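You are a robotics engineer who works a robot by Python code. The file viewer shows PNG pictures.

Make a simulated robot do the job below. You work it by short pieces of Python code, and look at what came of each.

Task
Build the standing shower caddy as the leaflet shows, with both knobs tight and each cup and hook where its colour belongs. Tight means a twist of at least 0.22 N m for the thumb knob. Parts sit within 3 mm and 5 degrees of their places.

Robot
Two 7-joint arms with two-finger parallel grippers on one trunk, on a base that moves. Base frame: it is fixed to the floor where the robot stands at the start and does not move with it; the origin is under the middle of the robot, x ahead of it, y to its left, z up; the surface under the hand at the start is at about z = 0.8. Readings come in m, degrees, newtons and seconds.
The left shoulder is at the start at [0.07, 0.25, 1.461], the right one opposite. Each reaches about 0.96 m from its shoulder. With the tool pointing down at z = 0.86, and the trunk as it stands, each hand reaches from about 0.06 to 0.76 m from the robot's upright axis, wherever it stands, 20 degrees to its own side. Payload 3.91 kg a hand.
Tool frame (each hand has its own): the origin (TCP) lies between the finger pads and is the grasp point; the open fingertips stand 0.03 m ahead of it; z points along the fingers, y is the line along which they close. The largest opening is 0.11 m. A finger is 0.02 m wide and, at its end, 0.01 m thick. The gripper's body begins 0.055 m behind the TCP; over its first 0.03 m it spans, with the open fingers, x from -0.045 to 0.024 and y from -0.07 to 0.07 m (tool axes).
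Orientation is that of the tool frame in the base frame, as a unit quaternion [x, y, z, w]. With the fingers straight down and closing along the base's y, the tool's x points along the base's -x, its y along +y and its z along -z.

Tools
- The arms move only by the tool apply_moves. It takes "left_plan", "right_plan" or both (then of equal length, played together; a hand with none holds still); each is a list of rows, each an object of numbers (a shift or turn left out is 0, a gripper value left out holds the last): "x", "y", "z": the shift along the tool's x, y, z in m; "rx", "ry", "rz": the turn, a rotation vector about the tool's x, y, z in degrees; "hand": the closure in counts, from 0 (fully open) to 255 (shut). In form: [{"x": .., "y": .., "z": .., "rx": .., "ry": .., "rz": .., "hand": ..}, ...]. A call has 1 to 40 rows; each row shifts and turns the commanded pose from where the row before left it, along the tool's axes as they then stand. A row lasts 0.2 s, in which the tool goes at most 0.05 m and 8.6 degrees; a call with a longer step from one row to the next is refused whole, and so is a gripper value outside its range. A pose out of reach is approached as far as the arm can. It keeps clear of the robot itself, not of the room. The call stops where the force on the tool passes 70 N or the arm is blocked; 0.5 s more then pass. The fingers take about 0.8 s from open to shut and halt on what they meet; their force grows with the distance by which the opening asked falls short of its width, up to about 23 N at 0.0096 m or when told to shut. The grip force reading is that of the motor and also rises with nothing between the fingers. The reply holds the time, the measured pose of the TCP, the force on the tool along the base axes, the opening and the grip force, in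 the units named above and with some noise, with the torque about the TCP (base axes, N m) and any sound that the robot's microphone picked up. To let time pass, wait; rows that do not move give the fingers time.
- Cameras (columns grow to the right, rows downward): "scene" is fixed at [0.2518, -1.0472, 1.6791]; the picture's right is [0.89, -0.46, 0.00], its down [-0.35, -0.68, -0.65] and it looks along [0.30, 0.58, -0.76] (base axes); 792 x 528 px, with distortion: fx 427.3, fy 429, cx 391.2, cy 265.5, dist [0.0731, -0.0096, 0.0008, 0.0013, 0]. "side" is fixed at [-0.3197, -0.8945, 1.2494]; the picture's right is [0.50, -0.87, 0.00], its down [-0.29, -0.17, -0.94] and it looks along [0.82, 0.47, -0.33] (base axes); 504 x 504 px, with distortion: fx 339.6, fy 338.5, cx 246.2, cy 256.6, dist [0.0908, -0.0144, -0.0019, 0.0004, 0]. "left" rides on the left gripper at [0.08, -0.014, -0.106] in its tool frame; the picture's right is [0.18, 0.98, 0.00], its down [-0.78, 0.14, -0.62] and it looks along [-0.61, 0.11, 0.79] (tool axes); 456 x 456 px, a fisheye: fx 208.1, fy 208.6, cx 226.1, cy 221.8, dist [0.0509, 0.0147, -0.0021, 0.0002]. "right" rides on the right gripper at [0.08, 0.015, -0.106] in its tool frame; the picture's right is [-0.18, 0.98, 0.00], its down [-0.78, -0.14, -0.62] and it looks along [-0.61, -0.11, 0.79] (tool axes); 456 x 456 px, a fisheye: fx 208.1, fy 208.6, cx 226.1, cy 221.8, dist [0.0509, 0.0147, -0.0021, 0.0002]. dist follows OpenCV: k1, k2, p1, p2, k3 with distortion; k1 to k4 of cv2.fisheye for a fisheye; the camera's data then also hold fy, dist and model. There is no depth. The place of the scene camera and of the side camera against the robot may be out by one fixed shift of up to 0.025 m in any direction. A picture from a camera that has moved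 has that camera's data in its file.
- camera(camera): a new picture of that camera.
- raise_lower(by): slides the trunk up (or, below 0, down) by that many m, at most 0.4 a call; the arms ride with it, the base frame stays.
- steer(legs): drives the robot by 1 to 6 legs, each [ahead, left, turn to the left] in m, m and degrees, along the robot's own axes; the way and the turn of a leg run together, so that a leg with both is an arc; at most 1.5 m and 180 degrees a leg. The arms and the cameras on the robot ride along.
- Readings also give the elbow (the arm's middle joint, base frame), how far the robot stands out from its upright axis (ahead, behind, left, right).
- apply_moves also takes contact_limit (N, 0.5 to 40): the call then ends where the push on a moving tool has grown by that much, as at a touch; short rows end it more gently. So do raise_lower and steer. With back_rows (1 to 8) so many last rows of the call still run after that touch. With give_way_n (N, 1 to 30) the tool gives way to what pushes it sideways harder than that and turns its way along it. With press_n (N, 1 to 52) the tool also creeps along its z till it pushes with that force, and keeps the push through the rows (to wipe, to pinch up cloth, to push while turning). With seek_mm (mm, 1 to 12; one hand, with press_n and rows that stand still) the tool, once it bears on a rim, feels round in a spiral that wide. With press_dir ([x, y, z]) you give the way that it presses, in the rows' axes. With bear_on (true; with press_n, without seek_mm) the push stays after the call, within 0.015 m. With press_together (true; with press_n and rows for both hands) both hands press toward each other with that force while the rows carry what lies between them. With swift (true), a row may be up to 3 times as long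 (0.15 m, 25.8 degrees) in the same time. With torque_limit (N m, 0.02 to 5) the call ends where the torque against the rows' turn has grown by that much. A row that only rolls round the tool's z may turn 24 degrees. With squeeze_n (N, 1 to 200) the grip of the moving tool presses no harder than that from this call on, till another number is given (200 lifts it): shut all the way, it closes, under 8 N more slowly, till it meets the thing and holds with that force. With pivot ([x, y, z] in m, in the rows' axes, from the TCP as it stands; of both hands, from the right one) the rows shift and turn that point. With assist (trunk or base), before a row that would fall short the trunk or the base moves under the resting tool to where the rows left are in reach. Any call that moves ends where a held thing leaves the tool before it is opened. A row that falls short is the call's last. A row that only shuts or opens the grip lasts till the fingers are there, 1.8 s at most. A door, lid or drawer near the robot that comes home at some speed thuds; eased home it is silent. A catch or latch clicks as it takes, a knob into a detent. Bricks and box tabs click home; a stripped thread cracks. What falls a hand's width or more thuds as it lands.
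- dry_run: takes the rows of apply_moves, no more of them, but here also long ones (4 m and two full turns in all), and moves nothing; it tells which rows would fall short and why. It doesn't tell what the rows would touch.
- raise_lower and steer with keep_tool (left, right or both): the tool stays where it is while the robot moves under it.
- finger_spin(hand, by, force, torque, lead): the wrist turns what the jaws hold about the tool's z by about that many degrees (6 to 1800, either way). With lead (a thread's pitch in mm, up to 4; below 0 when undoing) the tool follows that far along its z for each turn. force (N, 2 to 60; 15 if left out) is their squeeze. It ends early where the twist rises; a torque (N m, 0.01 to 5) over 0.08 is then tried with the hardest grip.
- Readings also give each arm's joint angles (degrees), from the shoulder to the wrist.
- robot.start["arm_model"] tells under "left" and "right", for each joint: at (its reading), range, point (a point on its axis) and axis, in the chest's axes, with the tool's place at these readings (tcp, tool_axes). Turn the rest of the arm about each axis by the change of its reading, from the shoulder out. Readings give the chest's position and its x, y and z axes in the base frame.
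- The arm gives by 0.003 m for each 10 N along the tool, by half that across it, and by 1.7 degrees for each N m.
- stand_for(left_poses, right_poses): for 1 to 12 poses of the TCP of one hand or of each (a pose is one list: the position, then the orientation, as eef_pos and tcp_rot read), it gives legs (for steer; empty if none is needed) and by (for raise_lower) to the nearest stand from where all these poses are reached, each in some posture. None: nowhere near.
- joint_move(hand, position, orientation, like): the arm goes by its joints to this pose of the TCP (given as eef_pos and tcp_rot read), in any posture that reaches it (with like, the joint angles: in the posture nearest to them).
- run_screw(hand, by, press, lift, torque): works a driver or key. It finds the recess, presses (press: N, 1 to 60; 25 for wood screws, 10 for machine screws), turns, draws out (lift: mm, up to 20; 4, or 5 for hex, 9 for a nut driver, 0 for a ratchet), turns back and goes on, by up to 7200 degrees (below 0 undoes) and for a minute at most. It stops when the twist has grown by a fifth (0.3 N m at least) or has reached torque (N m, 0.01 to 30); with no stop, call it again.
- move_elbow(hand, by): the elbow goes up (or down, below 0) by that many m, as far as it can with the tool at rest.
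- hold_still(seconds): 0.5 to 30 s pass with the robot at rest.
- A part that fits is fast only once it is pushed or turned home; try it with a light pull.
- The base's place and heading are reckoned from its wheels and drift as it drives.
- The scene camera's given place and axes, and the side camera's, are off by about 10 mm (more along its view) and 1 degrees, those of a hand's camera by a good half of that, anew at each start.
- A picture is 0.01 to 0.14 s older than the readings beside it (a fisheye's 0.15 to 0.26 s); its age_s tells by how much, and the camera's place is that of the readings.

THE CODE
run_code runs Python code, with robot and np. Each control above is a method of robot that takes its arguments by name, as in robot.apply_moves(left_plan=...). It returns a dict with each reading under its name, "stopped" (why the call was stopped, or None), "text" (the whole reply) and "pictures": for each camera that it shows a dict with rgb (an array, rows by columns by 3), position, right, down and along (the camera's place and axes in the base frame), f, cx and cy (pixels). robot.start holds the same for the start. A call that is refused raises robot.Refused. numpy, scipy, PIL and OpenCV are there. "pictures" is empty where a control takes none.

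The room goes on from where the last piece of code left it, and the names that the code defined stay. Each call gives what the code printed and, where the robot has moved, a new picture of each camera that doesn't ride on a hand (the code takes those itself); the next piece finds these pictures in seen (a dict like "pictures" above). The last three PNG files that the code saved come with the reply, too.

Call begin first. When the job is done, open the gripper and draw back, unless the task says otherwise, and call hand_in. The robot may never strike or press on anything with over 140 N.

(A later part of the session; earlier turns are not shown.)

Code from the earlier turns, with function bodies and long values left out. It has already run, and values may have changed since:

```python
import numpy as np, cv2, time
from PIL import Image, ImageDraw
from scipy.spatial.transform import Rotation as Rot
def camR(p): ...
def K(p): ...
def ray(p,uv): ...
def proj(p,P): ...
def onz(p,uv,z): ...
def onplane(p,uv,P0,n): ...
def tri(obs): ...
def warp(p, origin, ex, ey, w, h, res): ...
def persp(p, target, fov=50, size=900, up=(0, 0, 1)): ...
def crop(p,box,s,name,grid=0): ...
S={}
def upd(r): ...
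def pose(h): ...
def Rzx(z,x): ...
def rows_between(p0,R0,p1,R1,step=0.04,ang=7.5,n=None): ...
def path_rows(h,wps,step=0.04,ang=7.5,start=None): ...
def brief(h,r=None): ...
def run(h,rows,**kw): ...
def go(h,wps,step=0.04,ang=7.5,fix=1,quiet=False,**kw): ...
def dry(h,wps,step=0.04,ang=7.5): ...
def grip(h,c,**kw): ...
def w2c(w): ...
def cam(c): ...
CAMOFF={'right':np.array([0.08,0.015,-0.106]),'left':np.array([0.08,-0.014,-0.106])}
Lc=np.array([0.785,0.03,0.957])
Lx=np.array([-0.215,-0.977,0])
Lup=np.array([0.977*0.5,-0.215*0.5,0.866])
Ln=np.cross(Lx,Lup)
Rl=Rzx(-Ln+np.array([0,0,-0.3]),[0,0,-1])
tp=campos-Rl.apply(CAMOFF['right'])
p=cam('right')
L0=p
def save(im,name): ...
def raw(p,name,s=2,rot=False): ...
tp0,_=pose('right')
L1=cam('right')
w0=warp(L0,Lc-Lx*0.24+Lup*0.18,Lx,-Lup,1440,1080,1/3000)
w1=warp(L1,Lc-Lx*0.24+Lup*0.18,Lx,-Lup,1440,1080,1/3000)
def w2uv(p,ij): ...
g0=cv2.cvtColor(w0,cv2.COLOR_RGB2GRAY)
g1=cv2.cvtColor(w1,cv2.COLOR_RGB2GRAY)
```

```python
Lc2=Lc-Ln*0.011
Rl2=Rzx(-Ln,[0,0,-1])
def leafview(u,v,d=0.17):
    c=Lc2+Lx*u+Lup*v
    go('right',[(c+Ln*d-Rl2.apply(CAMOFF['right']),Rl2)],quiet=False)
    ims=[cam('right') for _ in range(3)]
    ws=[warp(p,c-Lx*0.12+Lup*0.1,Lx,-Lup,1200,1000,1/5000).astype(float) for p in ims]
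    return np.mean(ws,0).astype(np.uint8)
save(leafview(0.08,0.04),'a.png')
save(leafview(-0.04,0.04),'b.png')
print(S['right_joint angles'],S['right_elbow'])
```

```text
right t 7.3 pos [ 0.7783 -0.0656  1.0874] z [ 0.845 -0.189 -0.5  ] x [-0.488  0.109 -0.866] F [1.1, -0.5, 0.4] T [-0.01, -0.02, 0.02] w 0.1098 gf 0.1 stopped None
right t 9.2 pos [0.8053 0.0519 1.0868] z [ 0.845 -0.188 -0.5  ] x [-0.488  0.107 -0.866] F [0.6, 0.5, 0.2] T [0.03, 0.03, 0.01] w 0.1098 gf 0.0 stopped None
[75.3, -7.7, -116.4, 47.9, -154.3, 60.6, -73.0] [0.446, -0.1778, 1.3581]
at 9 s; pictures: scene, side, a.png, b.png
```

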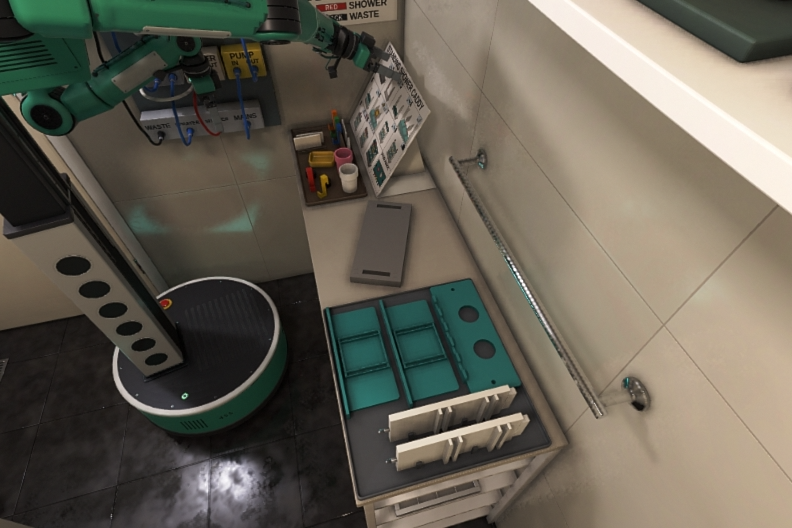

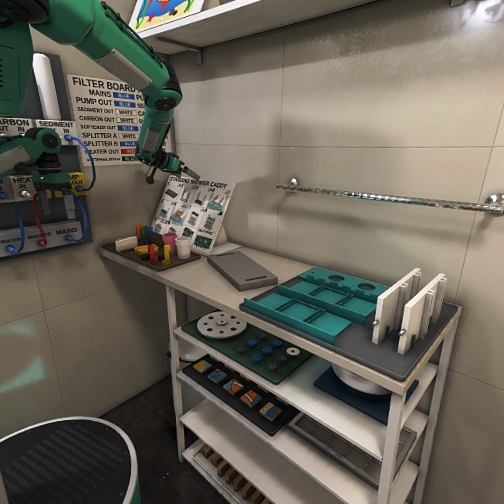

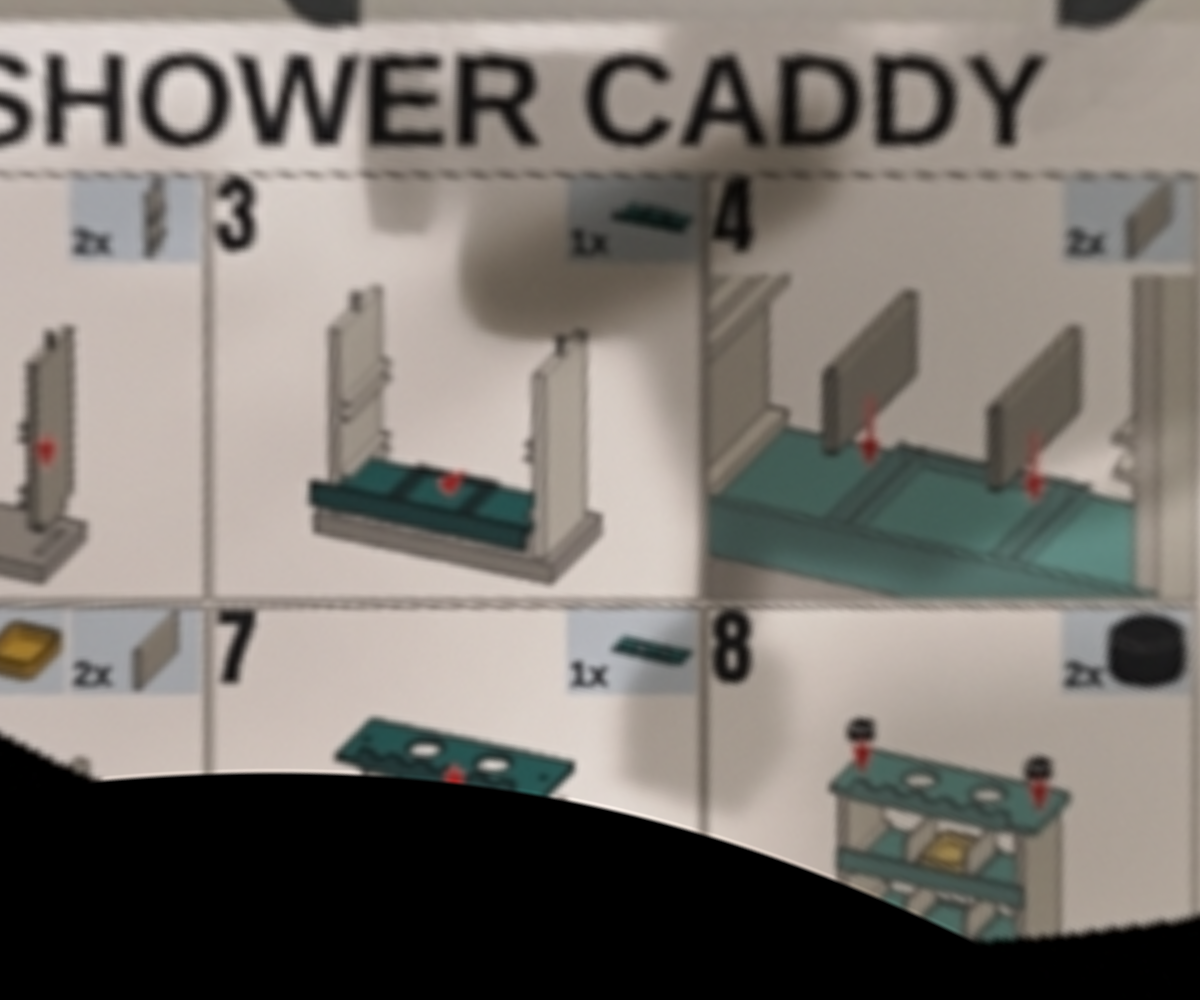

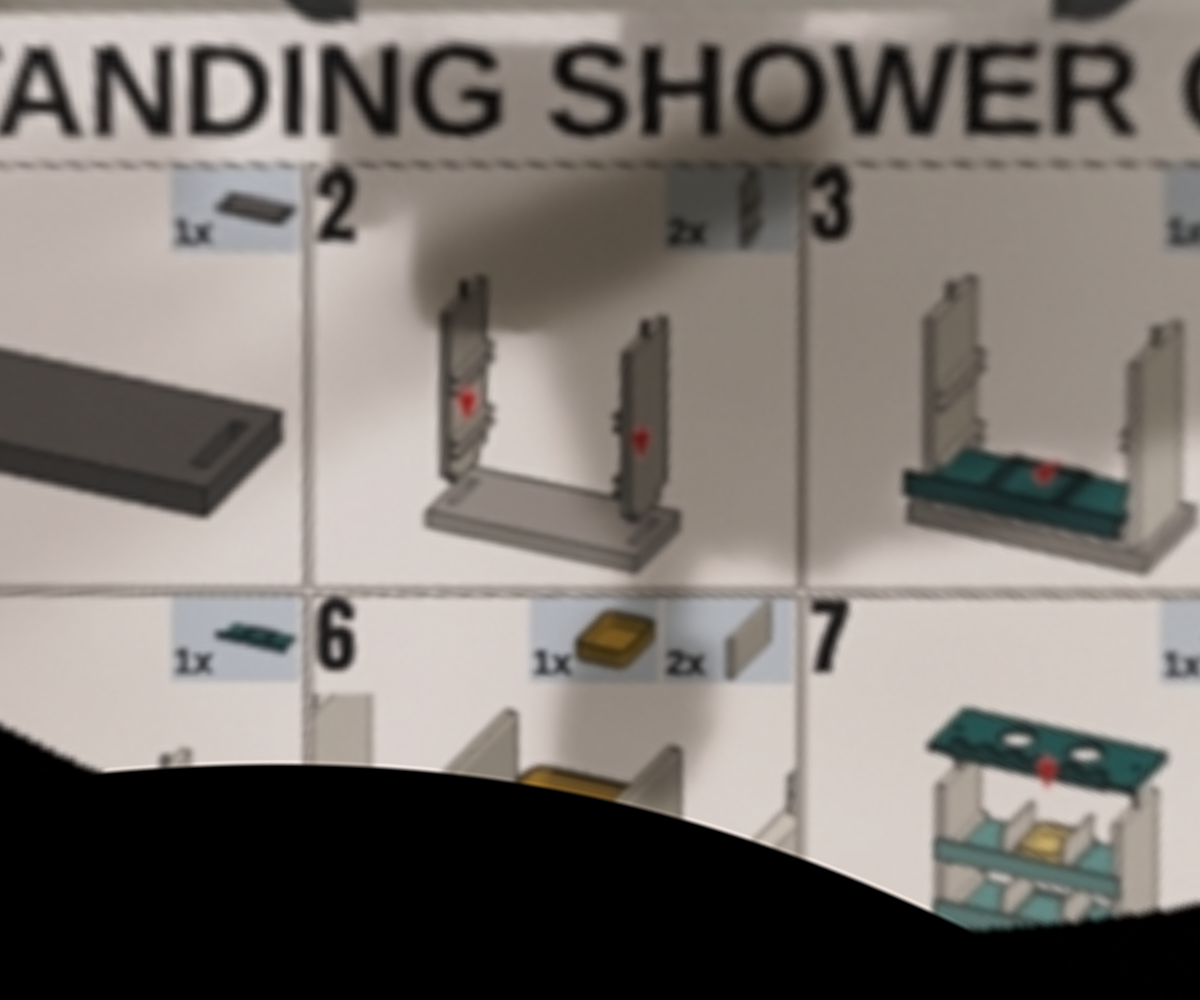

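```python
save(leafview(-0.04,-0.035),'a.png')
save(leafview(0.07,-0.035),'b.png')
Rl2=Rzx(-Ln+np.array([0,0,-0.45]),[0,0,-1])
c=Lc2+Lx*0.07+Lup*-0.04
go('right',[(c+Ln*0.17-Rl2.apply(CAMOFF['right']),Rl2)])
ims=[cam('right') for _ in range(3)]
c=Lc2+Lx*0.07+Lup*-0.09
save(np.mean([warp(p,c-Lx*0.16+Lup*0.06,Lx,-Lup,1500,700,1/5000).astype(float) for p in ims],0).astype(np.uint8),'c.png')
print(S['right_joint angles'],S['right_elbow'])
```

```text
right t 11.3 pos [0.7683 0.0605 1.0213] z [ 0.848 -0.184 -0.496] x [-0.485  0.107 -0.868] F [0.3, -0.3, 0.8] T [0.01, 0.02, 0.01] w 0.1098 gf 0.0 stopped None
right t 13.2 pos [ 0.7444 -0.0463  1.0226] z [ 0.845 -0.19  -0.5  ] x [-0.489  0.102 -0.866] F [0.8, 0.5, -0.2] T [0.0, 0.0, 0.05] w 0.1098 gf 0.0 stopped None
right t 15.4 pos [ 0.7386 -0.0462  0.979 ] z [ 0.657 -0.147 -0.739] x [-0.722  0.159 -0.674] F [-0.1, -0.2, -0.7] T [0.0, 0.0, 0.03] w 0.1098 gf 0.1 stopped None
[72.5, 5.9, -119.0, 62.0, -144.8, 54.8, -74.7] [0.447, -0.2767, 1.3339]
at 15 s; pictures: scene, side, a.png, b.png, c.png
```

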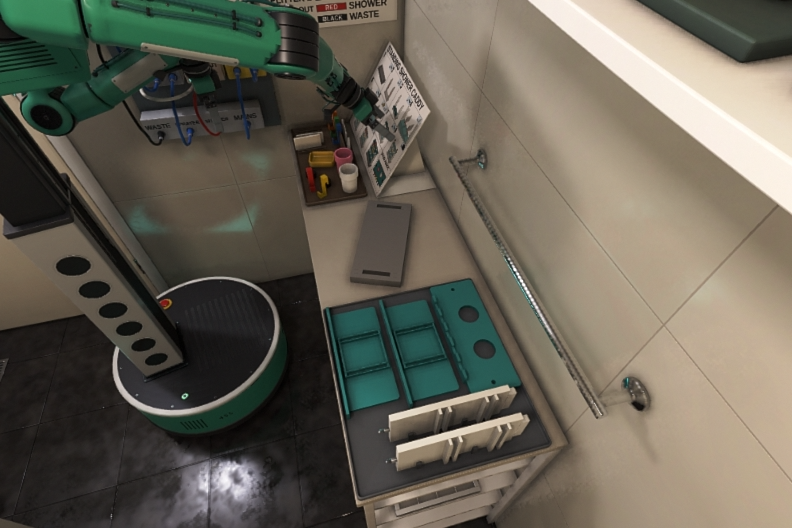

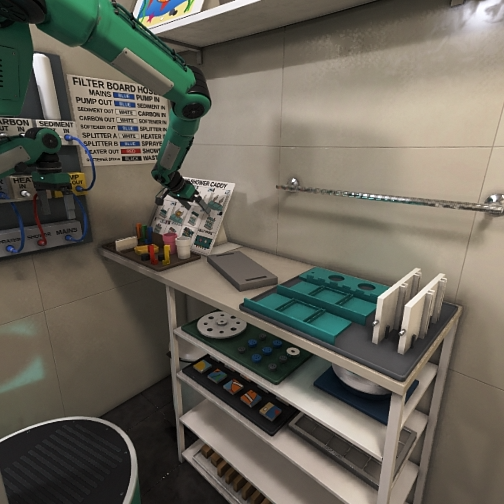

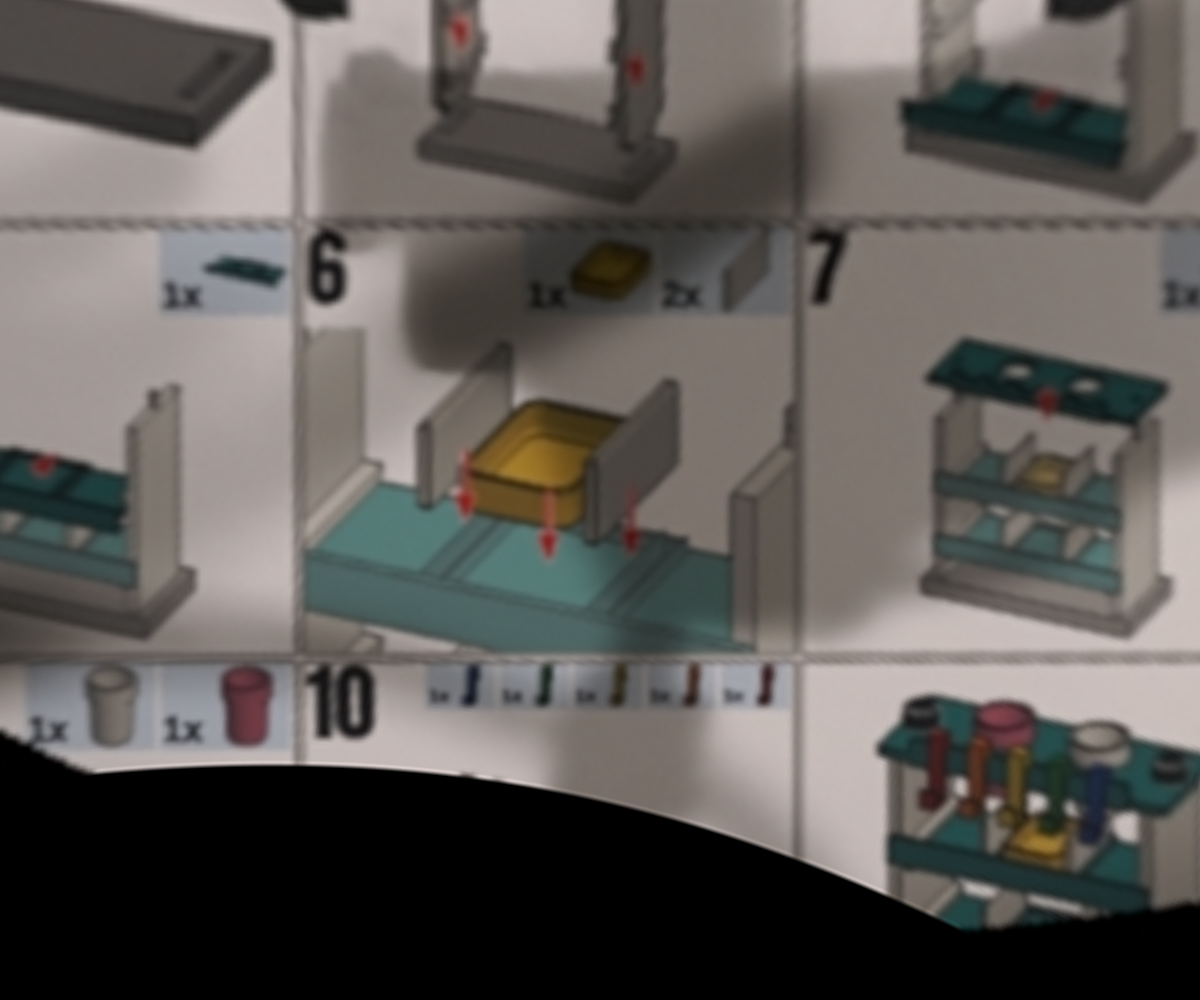

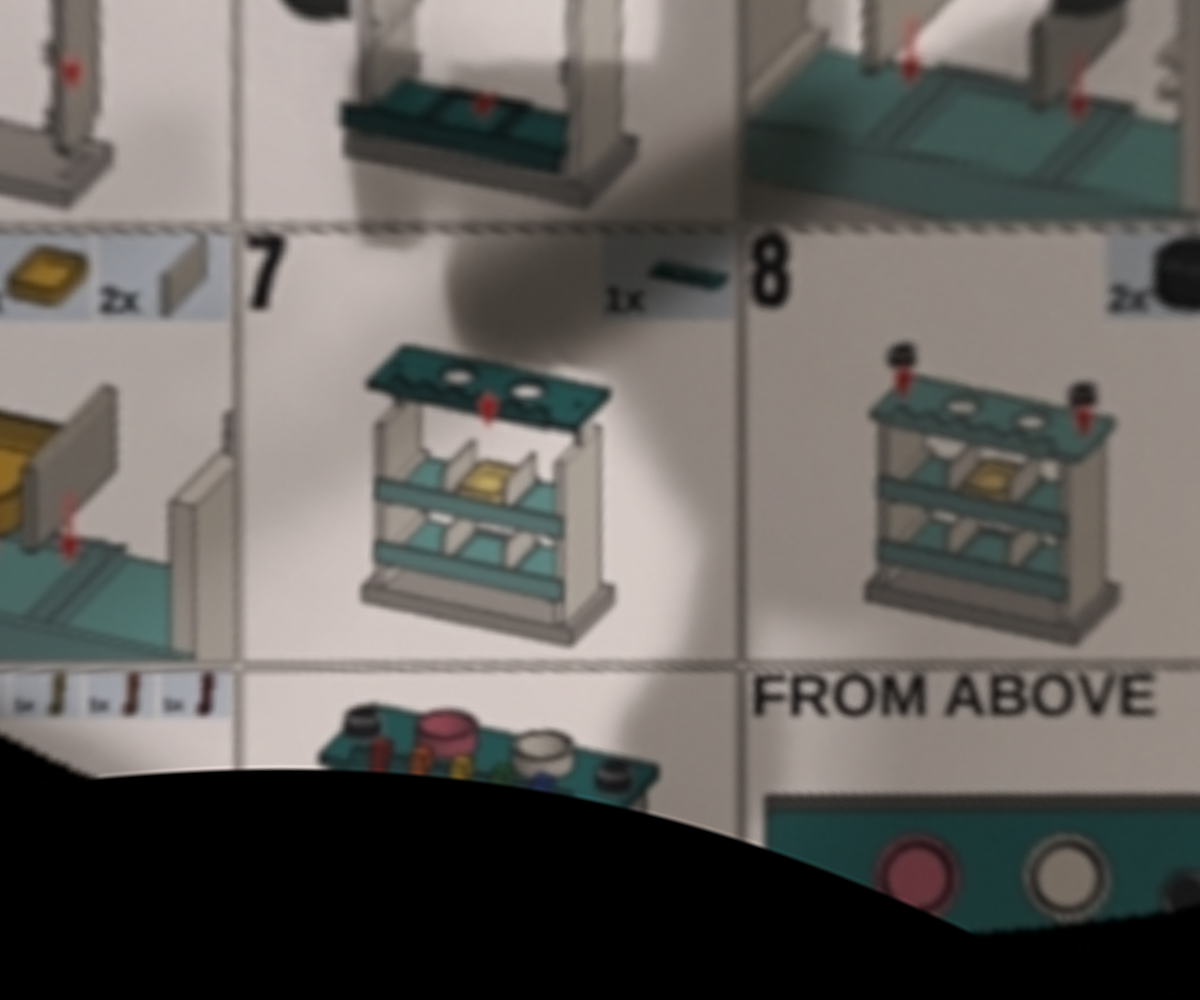

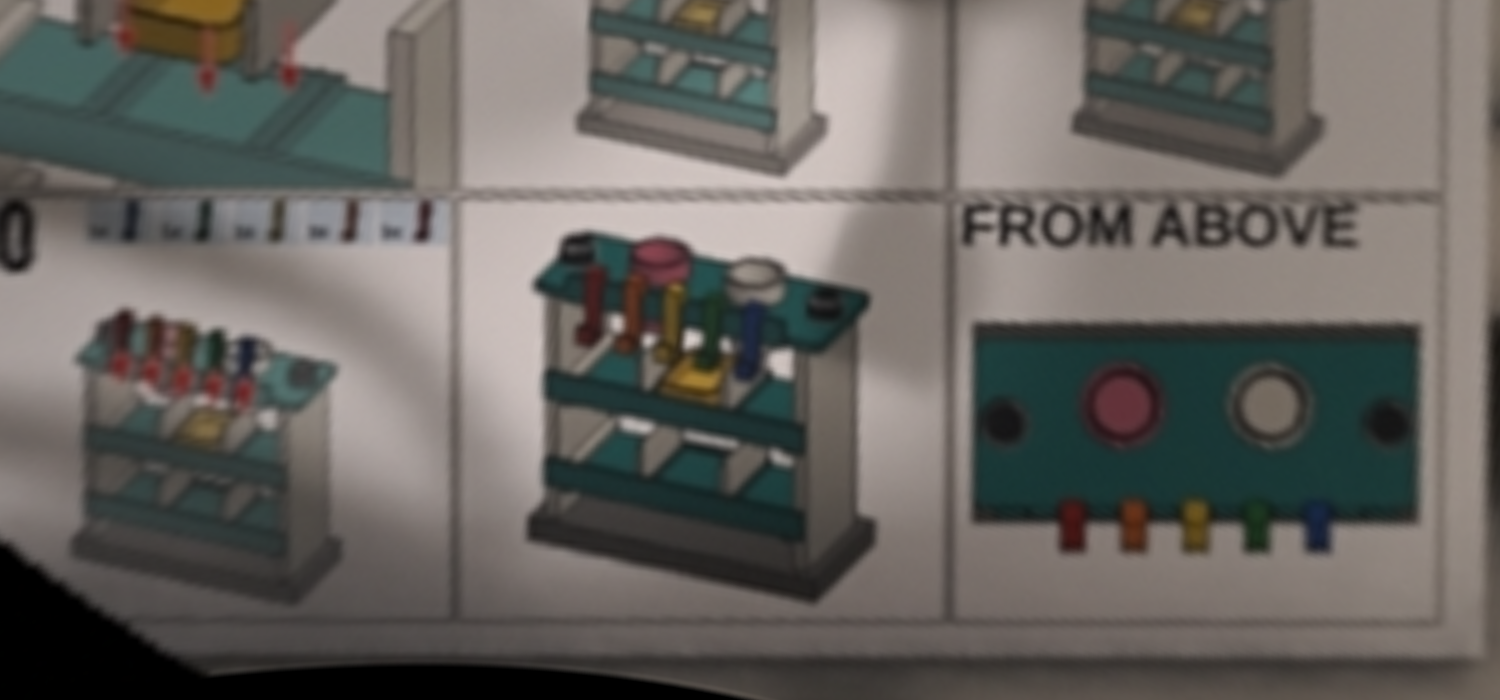

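```python
CAL=[L0,L1,ims[0]]
c0=Lc2+Lx*0.07+Lup*0.01
def viewpose(zdir,roll,d):
    R=Rzx(zdir,[0,0,-1])*Rot.from_euler('z',roll,degrees=True)
    z=R.apply([0,0,1])
    aim=R.apply([-0.25,0,1]); aim/=np.linalg.norm(aim)
    return c0-aim*d-R.apply(CAMOFF['right']),R
V=[(-Ln+[0,0,-0.5],0,0.25),(-Ln+[0,0,-0.5],-45,0.25),(-Ln+[0,0,-0.5],-90,0.25),(-Ln+[0,0.4,-0.5],-60,0.25),(-Ln+[0,0.5,-0.5],0,0.25),(-Ln+[0,0.4,-0.5],45,0.25),(-Ln+[0,0,-0.5],80,0.25),(-Ln+[0,0,-1.5],40,0.27),(-Ln+[0,0,-1.5],0,0.27)]
wps=[viewpose(*v) for v in V]
for p_,R_ in wps: print(p_, round((p_-Lc2)@Ln,3), p_+R_.apply(CAMOFF['right']), p_-R_.apply([0,0,0.19]))
dry('right',wps[:5])
```

```text
[ 0.7079 -0.0401  1.076 ] 0.123 [0.5843 0.0025 1.1038] [ 0.5864 -0.0134  1.2197]
[ 0.7155 -0.0232  1.0793] 0.121 [ 0.5882 -0.0423  1.1154] [0.594  0.0035 1.2229]
[ 0.7121 -0.0058  1.0732] 0.124 [ 0.616  -0.0666  1.1435] [0.5906 0.0209 1.2168]
[ 0.7114 -0.0503  1.0779] 0.119 [ 0.6203 -0.1371  1.123 ] [ 0.5903 -0.0809  1.2211]
[ 0.7171 -0.0824  1.0745] 0.106 [ 0.5896 -0.1137  1.0996] [ 0.5978 -0.1266  1.2156]
[ 0.7053 -0.0865  1.0651] 0.111 [ 0.5877 -0.0469  1.1147] [ 0.5842 -0.1171  1.2083]
[ 0.6838 -0.0416  1.0559] 0.133 [0.6341 0.0526 1.1366] [ 0.5623 -0.0149  1.1995]
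[ 0.7205 -0.0488  1.1038] 0.124 [0.6466 0.0319 1.1806] [ 0.6467 -0.0326  1.2782]
[ 0.7334 -0.0457  1.109 ] 0.117 [ 0.6238 -0.0062  1.1745] [ 0.6597 -0.0295  1.2834]
every row is in reach
at 15 s; pictures: scene, side
```

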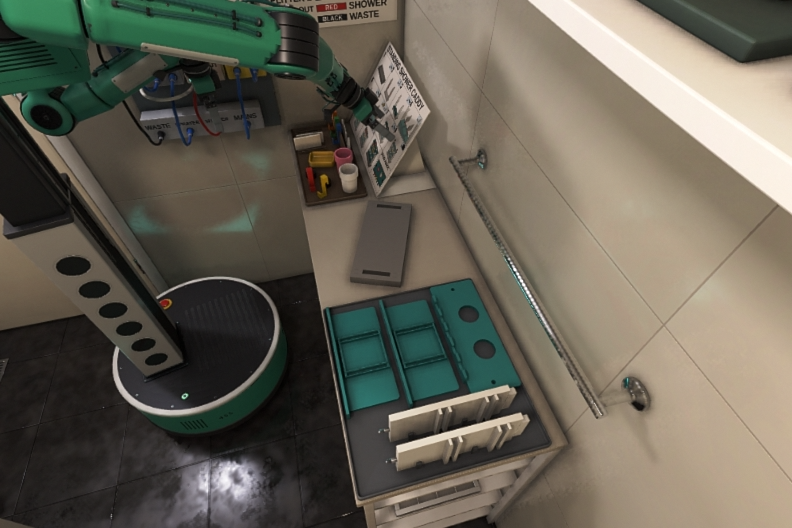

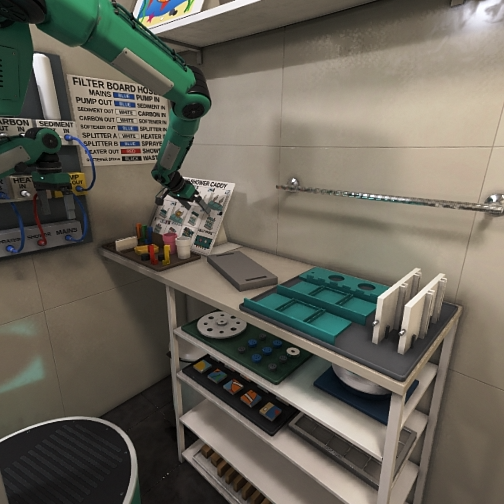

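```python
def look(h,n=1):
    upd(robot.hold_still(seconds=0.5))
    ps=[cam(h) for _ in range(n)]
    p=ps[0]
    if n>1:
        p['rgb']=np.mean([q['rgb'] for q in ps],0).round().astype(np.uint8)
        for k in('position','right','down','along'): p[k]=np.mean([q[k] for q in ps],0)
    p['poss']=np.array([q['position'] for q in ps])
    return p
for w in wps:
    r=go('right',[w],fix=0)
    if r['stopped']: break
    p=look('right',3); CAL.append(p)
print(p['poss'],p['tp'])
th=[warp(p,Lc2-Lx*0.22+Lup*0.16,Lx,-Lup,440,320,1/1000) for p in CAL]
while len(th)%3: th.append(th[0]*0)
save(np.vstack([np.hstack(th[i:i+3]) for i in range(0,len(th),3)]),'a.png')
```

```text
right t 16.7 pos [ 0.7082 -0.0391  1.0768] z [ 0.632 -0.143 -0.762] x [-0.744  0.164 -0.648] F [0.4, 0.3, -1.3] T [0.04, -0.01, 0.0] w 0.1098 gf 0.0 stopped None
right t 19.0 pos [ 0.7169 -0.0228  1.0785] z [ 0.642 -0.14  -0.754] x [-0.672 -0.576 -0.465] F [-0.3, 0.0, 0.0] T [0.02, 0.01, 0.01] w 0.1098 gf 0.0 stopped None
right t 21.4 pos [ 0.7124 -0.0042  1.0739] z [ 0.639 -0.144 -0.756] x [-0.218 -0.976  0.001] F [-0.5, 0.1, 0.9] T [-0.02, 0.0, -0.03] w 0.1098 gf 0.1 stopped None
right t 23.1 pos [ 0.7106 -0.0504  1.0791] z [ 0.637  0.165 -0.753] x [-0.147 -0.933 -0.329] F [1.1, 0.5, 0.1] T [0.01, 0.0, -0.03] w 0.1098 gf 0.0 stopped None
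right t 26.1 pos [ 0.7176 -0.0818  1.073 ] z [ 0.627  0.238 -0.742] x [-0.697 -0.256 -0.67 ] F [-0.4, -0.5, 0.0] T [-0.01, 0.02, -0.02] w 0.1098 gf 0.2 stopped None
right t 28.5 pos [ 0.7061 -0.0873  1.0656] z [ 0.638  0.157 -0.754] x [-0.688  0.556 -0.466] F [0.2, 1.3, 0.0] T [0.0, 0.09, -0.02] w 0.1098 gf 0.0 stopped None
right t 31.6 pos [ 0.6823 -0.04    1.0541] z [ 0.64  -0.138 -0.756] x [ 0.079  0.99  -0.114] F [1.0, -0.6, -0.1] T [0.02, 0.01, -0.03] w 0.1098 gf 0.1 stopped None
right t 33.8 pos [ 0.7204 -0.0485  1.106 ] z [ 0.385 -0.082 -0.919] x [-0.553  0.777 -0.301] F [0.9, 0.1, 0.6] T [0.03, 0.03, -0.01] w 0.1098 gf 0.1 stopped None
right t 35.9 pos [ 0.7336 -0.045   1.1101] z [ 0.394 -0.089 -0.915] x [-0.893  0.201 -0.404] F [-0.6, 0.2, 0.2] T [0.02, 0.0, -0.01] w 0.1098 gf 0.1 stopped None
[[ 0.6248 -0.008   1.1747]
 [ 0.6248 -0.008   1.1747]
 [ 0.6248 -0.008   1.1747]] [ 0.7341 -0.046   1.1094]
at 36 s; pictures: scene, side, a.png
```

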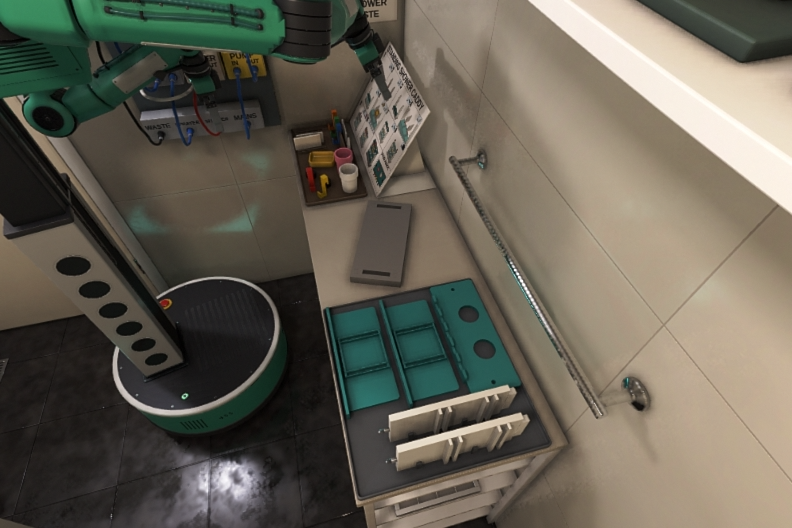

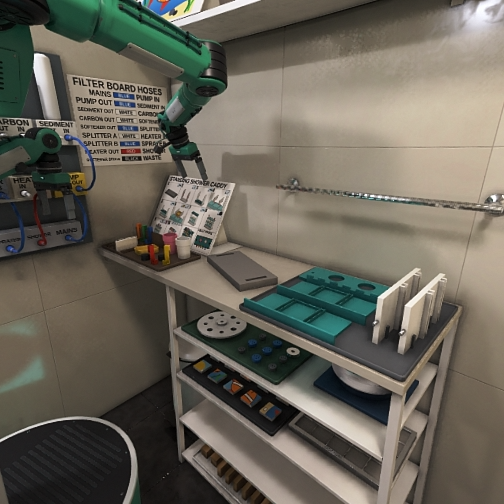

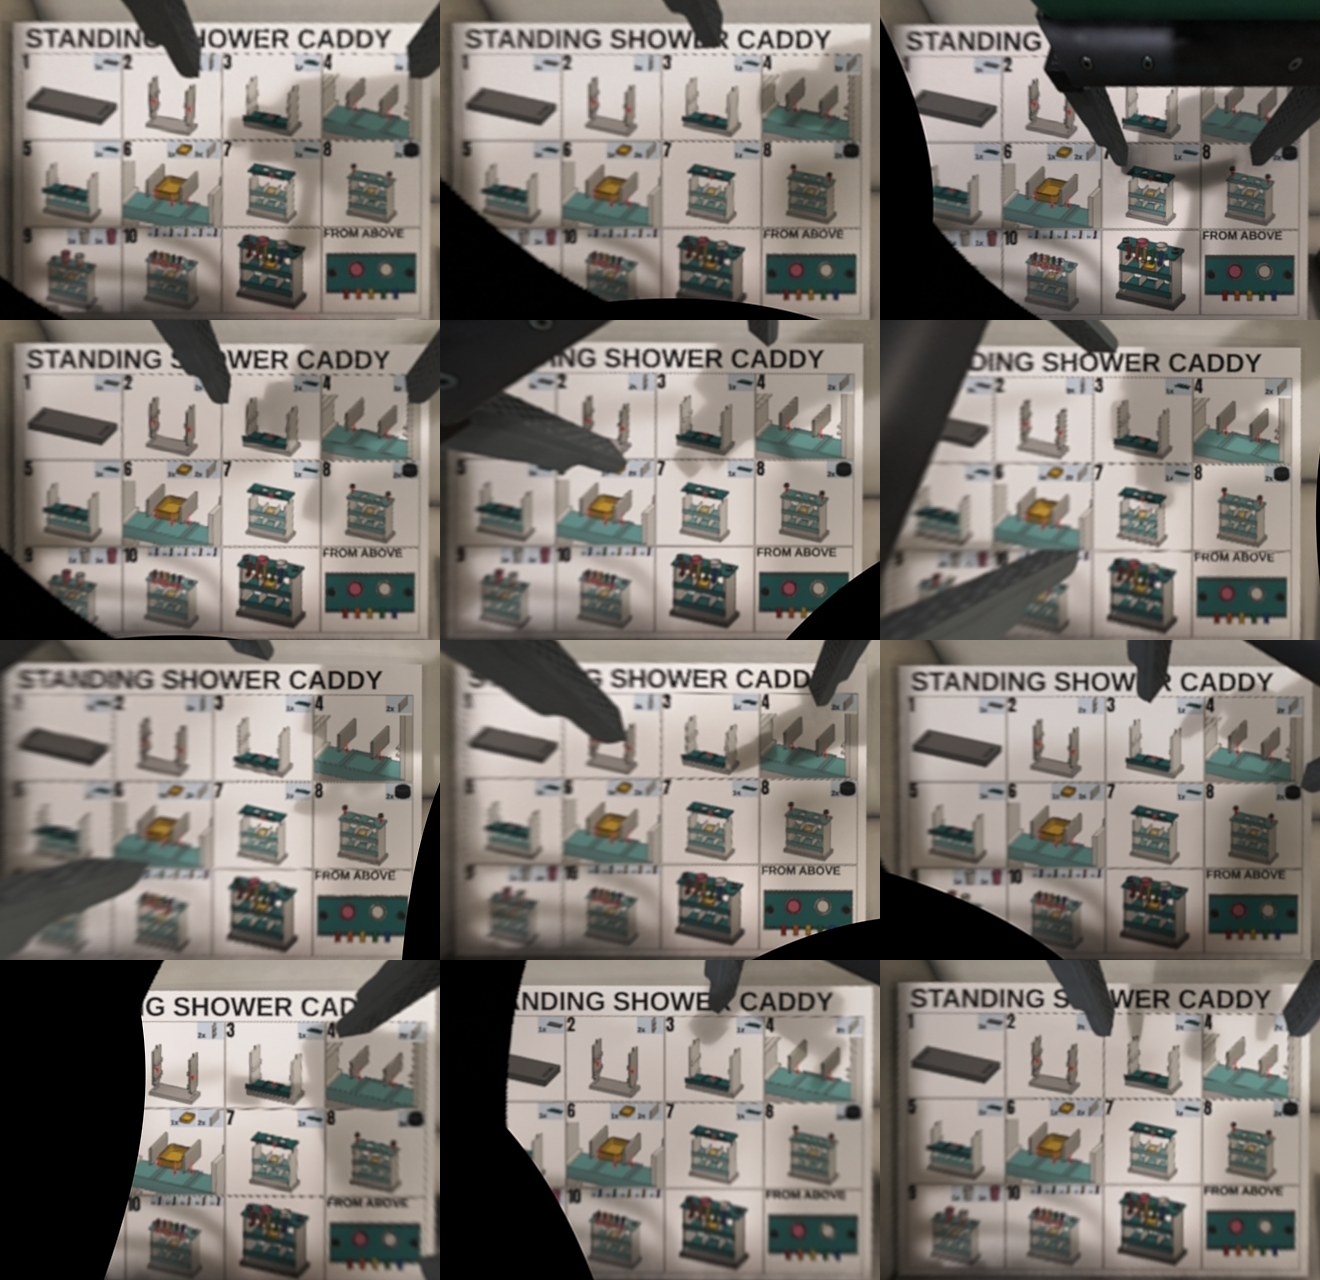

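```python
from scipy.optimize import least_squares
def corr(p,d):
    q=dict(p); R=camR(p); U,_,Vt=np.linalg.svd(R); R=U@Vt
    q['position']=p['position']+R@d[:3]; R2=R@Rot.from_rotvec(d[3:6]).as_matrix()
    q['right'],q['down'],q['along']=R2.T
    return q
def hp(im):
    g=cv2.cvtColor(im,cv2.COLOR_RGB2GRAY).astype(np.float32); g=np.log(g+15)
    return cv2.GaussianBlur(g,(0,0),1.5)-cv2.GaussianBlur(g,(0,0),10)
def subpix(m,l):
    x,y=l
    if x<1 or y<1 or x>=m.shape[1]-1 or y>=m.shape[0]-1: return None
    dx=0.5*(m[y,x-1]-m[y,x+1])/(m[y,x-1]-2*m[y,x]+m[y,x+1]); dy=0.5*(m[y-1,x]-m[y+1,x])/(m[y-1,x]-2*m[y,x]+m[y+1,x])
    return x+dx,y+dy
def match_plane(views,O,ex,ey,w,h,res,ref,pts,hw=40,sr=30,th=0.85):
    G=[hp(warp(p,O,ex,ey,w,h,res)) for p in views]; obs=[]
    for k,(i,j) in enumerate(pts):
        t=G[ref][j-hw:j+hw+1,i-hw:i+hw+1]
        for vi,g in enumerate(G):
            x0,y0=max(0,i-hw-sr),max(0,j-hw-sr)
            m=cv2.matchTemplate(g[y0:j+hw+sr+1,x0:i+hw+sr+1],t,cv2.TM_CCOEFF_NORMED); _,v,_,l=cv2.minMaxLoc(m)
            s=subpix(m,l)
            if v>th and s is not None:
                P=O+ex*(s[0]+x0+hw)*res+ey*(s[1]+y0+hw)*res
                obs.append((vi,k,proj(views[vi],P)[0]))
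    return obs
O=Lc2-Lx*0.22+Lup*0.16
pts=[(2*i,2*j) for i in (70,120,170,220,270,320,370) for j in (100,145,190,230,270)]+[(160,80),(600,80),(720,80)]
d=np.zeros(6)
for it in range(2):
    views=[corr(p,d) for p in CAL]
    obs=match_plane(views,O,Lx,-Lup,880,640,1/2000,11,pts)
    X0=np.array([O+Lx*i/2000-Lup*j/2000 for i,j in pts])
    byv=[[(k,uv) for vi,k,uv in obs if vi==v] for v in range(len(CAL))]
    def f(x):
        X=x[6:].reshape(-1,3); out=[]
        for v,o in enumerate(byv):
            if o: out.append((proj(corr(CAL[v],x[:6]),X[[k for k,_ in o]])-np.array([uv for _,uv in o])).ravel())
        out.append((X-X0).ravel()*1.0)
        return np.concatenate(out)
    s=least_squares(f,np.r_[d,X0.ravel()],loss='soft_l1',f_scale=0.5,x_scale=0.001)
    d=s.x[:6]; print(len(obs),d[:3]*1000,np.degrees(d[3:]),np.sqrt(np.mean(s.fun[:2*len(obs)]**2)))
X=s.x[6:].reshape(-1,3)
for v,o in enumerate(byv):
    e=proj(corr(CAL[v],d),X[[k for k,_ in o]])-np.array([uv for _,uv in o]); print(v,len(o),e.mean(0),e.std(0))
print(((X-Lc2)@Ln*1000).round(1))
```

```text
375 [ 3.2623 -4.4637 -2.1752] [ 0.537  -0.4301  0.223 ] 0.7255144612466804
376 [ 3.4663 -4.2761 -2.5667] [ 0.5533 -0.4986  0.2759] 0.7244235051061235
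0 37 [ 0.491  -0.0869] [0.2948 0.2177]
1 33 [-0.2534  0.2341] [0.2804 0.1247]
2 23 [0.0356 0.4975] [0.4676 0.3126]
3 37 [-0.1531 -0.0107] [0.2277 0.1452]
4 31 [-0.4112 -0.6867] [0.1904 0.167 ]
5 28 [-0.502   0.8268] [1.8549 0.3521]
6 30 [-0.0982  0.1816] [1.804  1.0501]
7 32 [-0.1419 -0.616 ] [0.2126 0.4256]
8 34 [-0.0778  0.1538] [0.169  0.2467]
9 25 [0.0103 0.0656] [0.1614 0.222 ]
10 28 [-0.1702 -0.0195] [0.1464 0.1332]
11 38 [ 1.1098 -0.1372] [0.1412 0.1415]
[ -5.2  -5.2  -4.4  -3.5  -3.   -4.4  -4.4  -4.   -3.2  -2.3  -4.1  -3.8  -3.5  -3.2  -3.1 -25.1  -2.7  -3.4  -3.   -2.8  -2.3  -2.5  -2.7  -2.4
  -2.5  -2.7  -2.2  -0.9  -1.5  -1.8  -1.1  -1.3  -1.7  -1.7  -1.5  -4.1  -1.5  -1.7]
at 36 s; pictures: none, as the robot has not moved
```

```python
A=[];B=[];Q=[];J=[];CR=[]
for i in range(10):
    r=upd(robot.hold_still(seconds=0.5)); p=cam('right')
    A.append(r['right_eef_pos']);B.append(p['position']);Q.append(r['right_tcp_rot']);J.append(r['right_joint angles']);CR.append(camR(p))
A=np.array(A);B=np.array(B);Q=Rot.from_quat(Q);CR=Rot.from_matrix(CR)
print((A-A.mean(0))*1000,(B-B.mean(0))*1000); print(np.degrees((Q*Q.mean().inv()).as_rotvec()),np.degrees((CR*CR.mean().inv()).as_rotvec()))
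print(np.array(J))
print(Q.inv().apply(B-A))
print(r['text'])
```

```text
[[ 0. -0. -0.]
 [ 0. -0. -0.]
 [ 0. -0. -0.]
 [ 0. -0. -0.]
 [ 0. -0. -0.]
 [ 0. -0. -0.]
 [ 0. -0. -0.]
 [ 0. -0. -0.]
 [ 0. -0. -0.]
 [ 0. -0. -0.]] [[-0.  0.  0.]
 [-0.  0.  0.]
 [-0.  0.  0.]
 [-0.  0.  0.]
 [-0.  0.  0.]
 [-0.  0.  0.]
 [-0.  0.  0.]
 [-0.  0.  0.]
 [-0.  0.  0.]
 [-0.  0.  0.]]
[[0. 0. 0.]
 [0. 0. 0.]
 [0. 0. 0.]
 [0. 0. 0.]
 [0. 0. 0.]
 [0. 0. 0.]
 [0. 0. 0.]
 [0. 0. 0.]
 [0. 0. 0.]
 [0. 0. 0.]] [[ 0.0036 -0.0011  0.0037]
 [-0.0004  0.0002 -0.0013]
 [-0.0004 -0.      0.0014]
 [-0.0004 -0.      0.0014]
 [-0.0004  0.0002 -0.0013]
 [-0.0004  0.0002 -0.0013]
 [-0.0004  0.0002 -0.0013]
 [-0.0004  0.0002 -0.0013]
 [-0.0004  0.0002 -0.0013]
 [-0.0004 -0.      0.0014]]
[[  79.4   13.7 -100.    71.2 -120.3   68.9 -100.5]
 [  79.4   13.7 -100.    71.2 -120.3   68.9 -100.5]
 [  79.4   13.7 -100.    71.2 -120.3   68.9 -100.5]
 [  79.4   13.7 -100.    71.2 -120.3   68.9 -100.5]
 [  79.4   13.7 -100.    71.2 -120.3   68.9 -100.5]
 [  79.4   13.7 -100.    71.2 -120.3   68.9 -100.5]
 [  79.4   13.7 -100.    71.2 -120.3   68.9 -100.5]
 [  79.4   13.7 -100.    71.2 -120.3   68.9 -100.5]
 [  79.4   13.7 -100.    71.2 -120.3   68.9 -100.5]
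 [  79.4   13.7 -100.    71.2 -120.3   68.9 -100.5]]
[[ 0.079   0.0131 -0.1061]
 [ 0.079   0.0131 -0.1061]
 [ 0.079   0.0131 -0.1061]
 [ 0.079   0.0131 -0.1061]
 [ 0.079   0.0131 -0.1061]
 [ 0.079   0.0131 -0.1061]
 [ 0.079   0.0131 -0.1061]
 [ 0.079   0.0131 -0.1061]
 [ 0.079   0.0131 -0.1061]
 [ 0.079   0.0131 -0.1061]]
t: 41.5
left_eef_pos: [0.3133, 0.1477, 1.0226]
left_tcp_rot: [0.0, 1.0, -0.001, 0.0]
left_wrist_force: [0.3, -1.2, -2.2]
left_mean force: [-0.17, -1.96, -1.44]
left_ft_torque: [-0.08, -0.01, 0.04]
left_width: 0.1093
left_gripper_force: 0.1
left_joint angles: [-17.5, -7.3, -14.9, 130.6, -12.3, -114.7, 7.0]
left_elbow: [-0.0342, 0.196, 1.0748]
right_eef_pos: [0.7341, -0.046, 1.1094]
right_tcp_rot: [0.108, 0.973, -0.023, 0.204]
right_wrist_force: [0.7, 0.2, 0.1]
right_mean force: [-0.13, 0.19, -0.12]
right_ft_torque: [0.0, 0.02, 0.0]
right_width: 0.1098
right_gripper_force: 0.0
right_joint angles: [79.4, 13.7, -100.0, 71.2, -120.3, 68.9, -100.5]
right_elbow: [0.4571, -0.3279, 1.3836]
trunk travel left (down, up): [-0.896, 0.044]
robot x, y, heading: [-0.0022, -0.0013, -0.3]
stands out: [0.768, 0.29, 0.316, 0.405]
chest position: [0.0045, 0.0003, 1.4583]
chest axes: [[1.0, 0.0, -0.0031], [0.0, 1.0, 0.0004], [0.0031, -0.0004, 1.0]]
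at 41 s; pictures: scene, side
```

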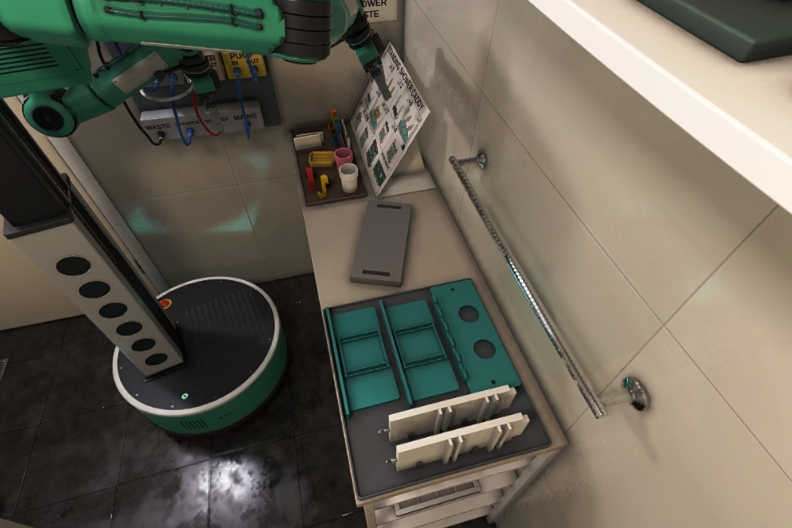

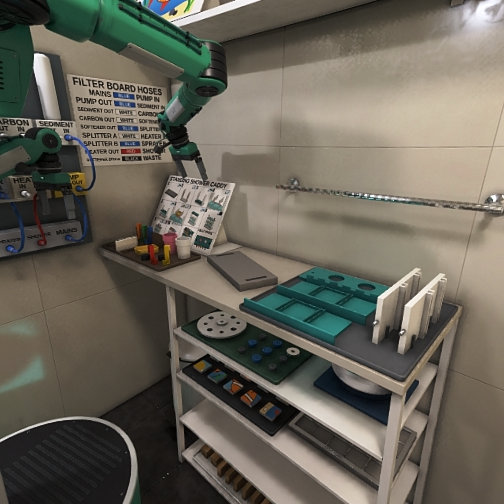

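```python
for p in CAL:
    R=Rot.from_quat(p['tq']); off=R.inv().apply(p['position']-p['tp'])
    Rc=R.inv()*Rot.from_matrix(camR(p))
    if p is CAL[0]: Rc0=Rc
    print(off*1000,np.degrees((Rc*Rc0.inv()).as_rotvec()))
AM=robot.start['arm_model']
def fk(h,q,chest=None,axes=None,links=False):
    m=AM[h]; R=Rot.identity(); t=np.zeros(3); pts=[]
    for i in range(7):
        a=np.array(m['axis'][i]); a=a/np.linalg.norm(a); c=np.array(m['point'][i])
        pts.append(R.apply(c)+t)
        Ri=Rot.from_rotvec(a*np.radians(q[i]-m['at'][i])); ti=c-Ri.apply(c)
        t=R.apply(ti)+t; R=R*Ri
    p=R.apply(m['tcp'])+t; Rt=R*Rot.from_matrix(np.array(m['tool_axes']).T)
    C=Rot.from_matrix(np.array(S['chest axes'] if axes is None else axes).T); c=np.array(S['chest position'] if chest is None else chest)
    if links: return C.apply(np.array(pts+[p]))+c
    return C.apply(p)+c, C*Rt
print(fk('right',S['right_joint angles'])[0],pose('right')[0])
# fit with intrinsics as well
good=[(vi,k,uv) for vi,k,uv in obs if k!=15]
byv=[[(k,uv) for vi,k,uv in good if vi==v] for v in range(len(CAL))]
def ci(p,x):
    q=corr(p,x[:6]); q['f']=p['f']+x[6]*100; q['fy']=p['fy']+x[6]*100; q['cx']=p['cx']+x[7]*100; q['cy']=p['cy']+x[8]*100; return q
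def f(x):
    nv=len(CAL); E=x[9:9+6*nv].reshape(nv,6); X=x[9+6*nv:].reshape(-1,3); out=[]
    for v,o in enumerate(byv):
        out.append((proj(corr(ci(CAL[v],x),E[v]),X[[k for k,_ in o]])-np.array([uv for _,uv in o])).ravel()/0.15)
    out.append((E/[0.0007,0.0007,0.0007,0.002,0.002,0.002]).ravel())
    out.append((X-X0).ravel()*1.0); out.append(x[6:9]*100/2)
    return np.concatenate(out)
s=least_squares(f,np.r_[d,0,0,0,np.zeros(6*len(CAL)),X0.ravel()],loss='soft_l1',f_scale=2,x_scale=0.001)
print(s.x[:3]*1000,np.degrees(s.x[3:6]),s.x[6:9]*100,np.sqrt(np.mean(s.fun[:2*len(good)]**2))*0.15)
E=s.x[9:9+6*len(CAL)].reshape(-1,6); print(np.c_[E[:,:3]*1000,np.degrees(E[:,3:])].round(2))
C=np.linalg.inv(s.jac.T@s.jac); print(np.sqrt(np.diag(C))[:9]*[1000,1000,1000,57,57,57,100,100,100])
```

```text
[  79.7368   13.56   -104.8932] [0. 0. 0.]
[  80.5378   14.5871 -106.3588] [0.1549 0.1456 0.0957]
[  81.1028   14.6142 -104.811 ] [0.1341 0.0291 0.0114]
[  79.9305   14.3068 -104.8102] [ 0.1722 -0.136   0.0518]
[  78.2877   14.2245 -105.7173] [ 0.0608 -0.1314  0.1318]
[  81.652    13.8614 -105.4007] [ 0.0863 -0.1581  0.0872]
[  78.9357   14.3552 -105.9131] [ 0.1619 -0.1179  0.2017]
[  78.8482   14.5055 -104.2293] [ 0.2511 -0.0389  0.0621]
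[  81.2858   13.3781 -105.6692] [ 0.1632 -0.0339  0.0588]
[  79.9453   14.6688 -105.3603] [ 0.2739 -0.0224  0.1385]
[  79.6217   15.3325 -106.4394] [ 0.2531 -0.1767 -0.0399]
[  79.0516   13.0444 -105.9966] [ 0.0937  0.0207 -0.0306]
[ 0.7317 -0.0442  1.1104] [ 0.7341 -0.046   1.1094]
[ 3.0679 -5.0894 -5.0545] [ 0.2352 -0.1661 -0.072 ] [ 0.7029  0.332  -0.0873] 0.5751132062826043
[[ 1.04 -0.43 -0.02 -0.01 -0.06 -0.01]
 [ 0.05  0.16  0.35 -0.08 -0.01 -0.  ]
 [-0.19  0.84  1.05 -0.06 -0.03 -0.07]
 [ 0.08  0.06 -0.2  -0.02 -0.05 -0.03]
 [-0.36 -0.75 -0.09  0.05 -0.04 -0.05]
 [-0.3   0.52  0.06 -0.07  0.04 -0.06]
 [ 0.01 -0.55  0.34 -0.04  0.09  0.05]
 [-0.24 -0.35 -1.    0.07 -0.02  0.07]
 [ 0.02  0.12  0.22  0.05 -0.04  0.07]
 [-0.24  0.3  -0.32 -0.02  0.09 -0.02]
 [-0.74  0.42  0.03  0.1   0.04  0.02]
 [ 1.34 -0.32 -0.41  0.03 -0.    0.03]]
[0.4405 1.0562 1.7955 0.1512 0.1581 0.1459 0.4666 0.42   0.7071]
at 41 s; pictures: none, as the robot has not moved
```

```python
flat=[(v,k,uv) for v,o in enumerate(byv) for k,uv in o]
res=np.linalg.norm(s.fun[:2*len(flat)].reshape(-1,2),axis=1)*0.15
print(np.sort(res)[::-1][:20])
good=[o for o,e in zip(flat,res) if e<0.5]
byv=[[(k,uv) for vi,k,uv in good if vi==v] for v in range(len(CAL))]
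for wI in (2,0.01):
    def f(x):
        nv=len(CAL); E=x[9:9+6*nv].reshape(nv,6); X=x[9+6*nv:].reshape(-1,3); out=[]
        for v,o in enumerate(byv):
            out.append((proj(corr(ci(CAL[v],x),E[v]),X[[k for k,_ in o]])-np.array([uv for _,uv in o])).ravel()/0.1)
        out.append((E/[0.0006,0.0006,0.0006,0.0015,0.0015,0.0015]).ravel())
        out.append((X-X0).ravel()*1.0); out.append(x[6:9]*100/wI); out.append(x[:3]/0.006)
        return np.concatenate(out)
    s2=least_squares(f,s.x,x_scale=0.001)
    print(s2.x[:3]*1000,np.degrees(s2.x[3:6]),s2.x[6:9]*100,np.sqrt(np.mean(s2.fun[:2*len(good)]**2))*0.1,s2.cost)
    C=np.linalg.inv(s2.jac.T@s2.jac); print(np.sqrt(np.diag(C))[:9]*[1000,1000,1000,57,57,57,100,100,100])
E=s2.x[9:9+6*len(CAL)].reshape(-1,6); print(np.c_[E[:,:3]*1000,np.degrees(E[:,3:])].round(2))
XL=s2.x[9+6*len(CAL):].reshape(-1,3)
```

```text
[11.2651  9.9854  2.3145  2.1651  1.0622  0.935   0.8199  0.8005  0.7441  0.6448  0.641   0.5901  0.5836  0.5704  0.5641  0.4913  0.4665  0.4518
  0.4019  0.3885]
[ 3.1714 -5.0597 -4.9593] [ 0.2172 -0.1247 -0.1153] [0.7372 0.4297 0.0018] 0.07581079516442893 228.0423733828034
[0.3285 0.7912 1.2961 0.1044 0.109  0.1028 0.3245 0.2743 0.4887]
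[ 3.0359 -5.1396 -4.3615] [ 0.1914 -0.2134 -0.1476] [ 0.0015  0.0006 -0.0007] 0.0771509110528175 234.82105767349702
[0.3213 0.7818 1.2782 0.0401 0.0902 0.1021 0.01   0.01   0.01  ]
[[ 1.   -0.27  0.16  0.04 -0.04 -0.02]
 [ 0.16  0.38  0.5  -0.05 -0.04 -0.02]
 [-0.04  0.79  0.9  -0.03 -0.08 -0.1 ]
 [-0.06  0.04 -0.12 -0.02 -0.02 -0.02]
 [-0.33 -0.83 -0.15  0.03 -0.06 -0.04]
 [-0.3   0.56  0.02 -0.06  0.02 -0.05]
 [-0.12 -0.59  0.24 -0.04  0.09  0.08]
 [-0.39 -0.52 -1.12  0.02 -0.01  0.08]
 [ 0.02  0.13  0.29  0.06 -0.05  0.07]
 [-0.37  0.31 -0.33  0.    0.11 -0.03]
 [-0.89  0.35 -0.06  0.07  0.08  0.02]
 [ 1.37 -0.41 -0.39 -0.01 -0.01  0.03]]
at 41 s; pictures: none, as the robot has not moved
```

```python
DC={'right':s2.x[:6].copy(),'left':np.zeros(6)}
def lookc(h,n=2):
    p=look(h,n); q=corr(p,DC[h]); q['raw']=p; q['h']=h; q['w']=S[h+'_width']; return q
U=np.array([0.977,-0.215,0]); U/=np.linalg.norm(U); Vv=np.cross([0,0,1],U); Z=np.array([0,0,1.])
def Rdown(yaw=-12.4,pitch=0):
    # yaw: heading of tool -x ; pitch>0: fingers lean forward (toward heading)
    return Rot.from_euler('z',yaw,degrees=True)*Rot.from_euler('y',-pitch,degrees=True)*Rot.from_quat([0,1,0,0])
def topv(p,c,z,w,h,res,name=None,u=None):
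    u=U if u is None else u; v=np.cross(Z,u)
    O=np.array([c[0],c[1],z])+v*w/2+u*h/2
    im=warp(p,O,-v,-u,int(w/res),int(h/res),res)
    info=dict(O=O,ex=-v,ey=-u,res=res,p=p,rgb=im)
    if name: save(im,name)
    return info
def tv2uv(t,ij): return proj(t['p'],t['O']+t['ex']*ij[0]*t['res']+t['ey']*ij[1]*t['res'])[0]
def tv2w(t,ij,z=None):
    P=t['O']+t['ex']*ij[0]*t['res']+t['ey']*ij[1]*t['res']
    if z is None: return P
    c=t['p']['position']; return c+(P-c)*(z-c[2])/(P[2]-c[2])
go('right',[([0.62,-0.02,1.03],Rdown(-12.4,0))])
T1=lookc('right'); raw(T1,'a.png',2,True)
t1=topv(T1,[0.6,0.08],0.82,0.45,0.3,1/3000,'b.png')
print(S['right_joint angles'])
```

```text
right t 43.5 pos [ 0.6205 -0.0174  1.0311] z [ 0.  0. -1.] x [-0.976  0.219  0.   ] F [0.2, -0.4, 0.3] T [-0.01, 0.0, -0.01] w 0.1098 gf 0.1 stopped None
[71.3, 13.7, -97.6, 73.8, -104.8, 73.7, -103.8]
at 44 s; pictures: scene, side, a.png, b.png
```

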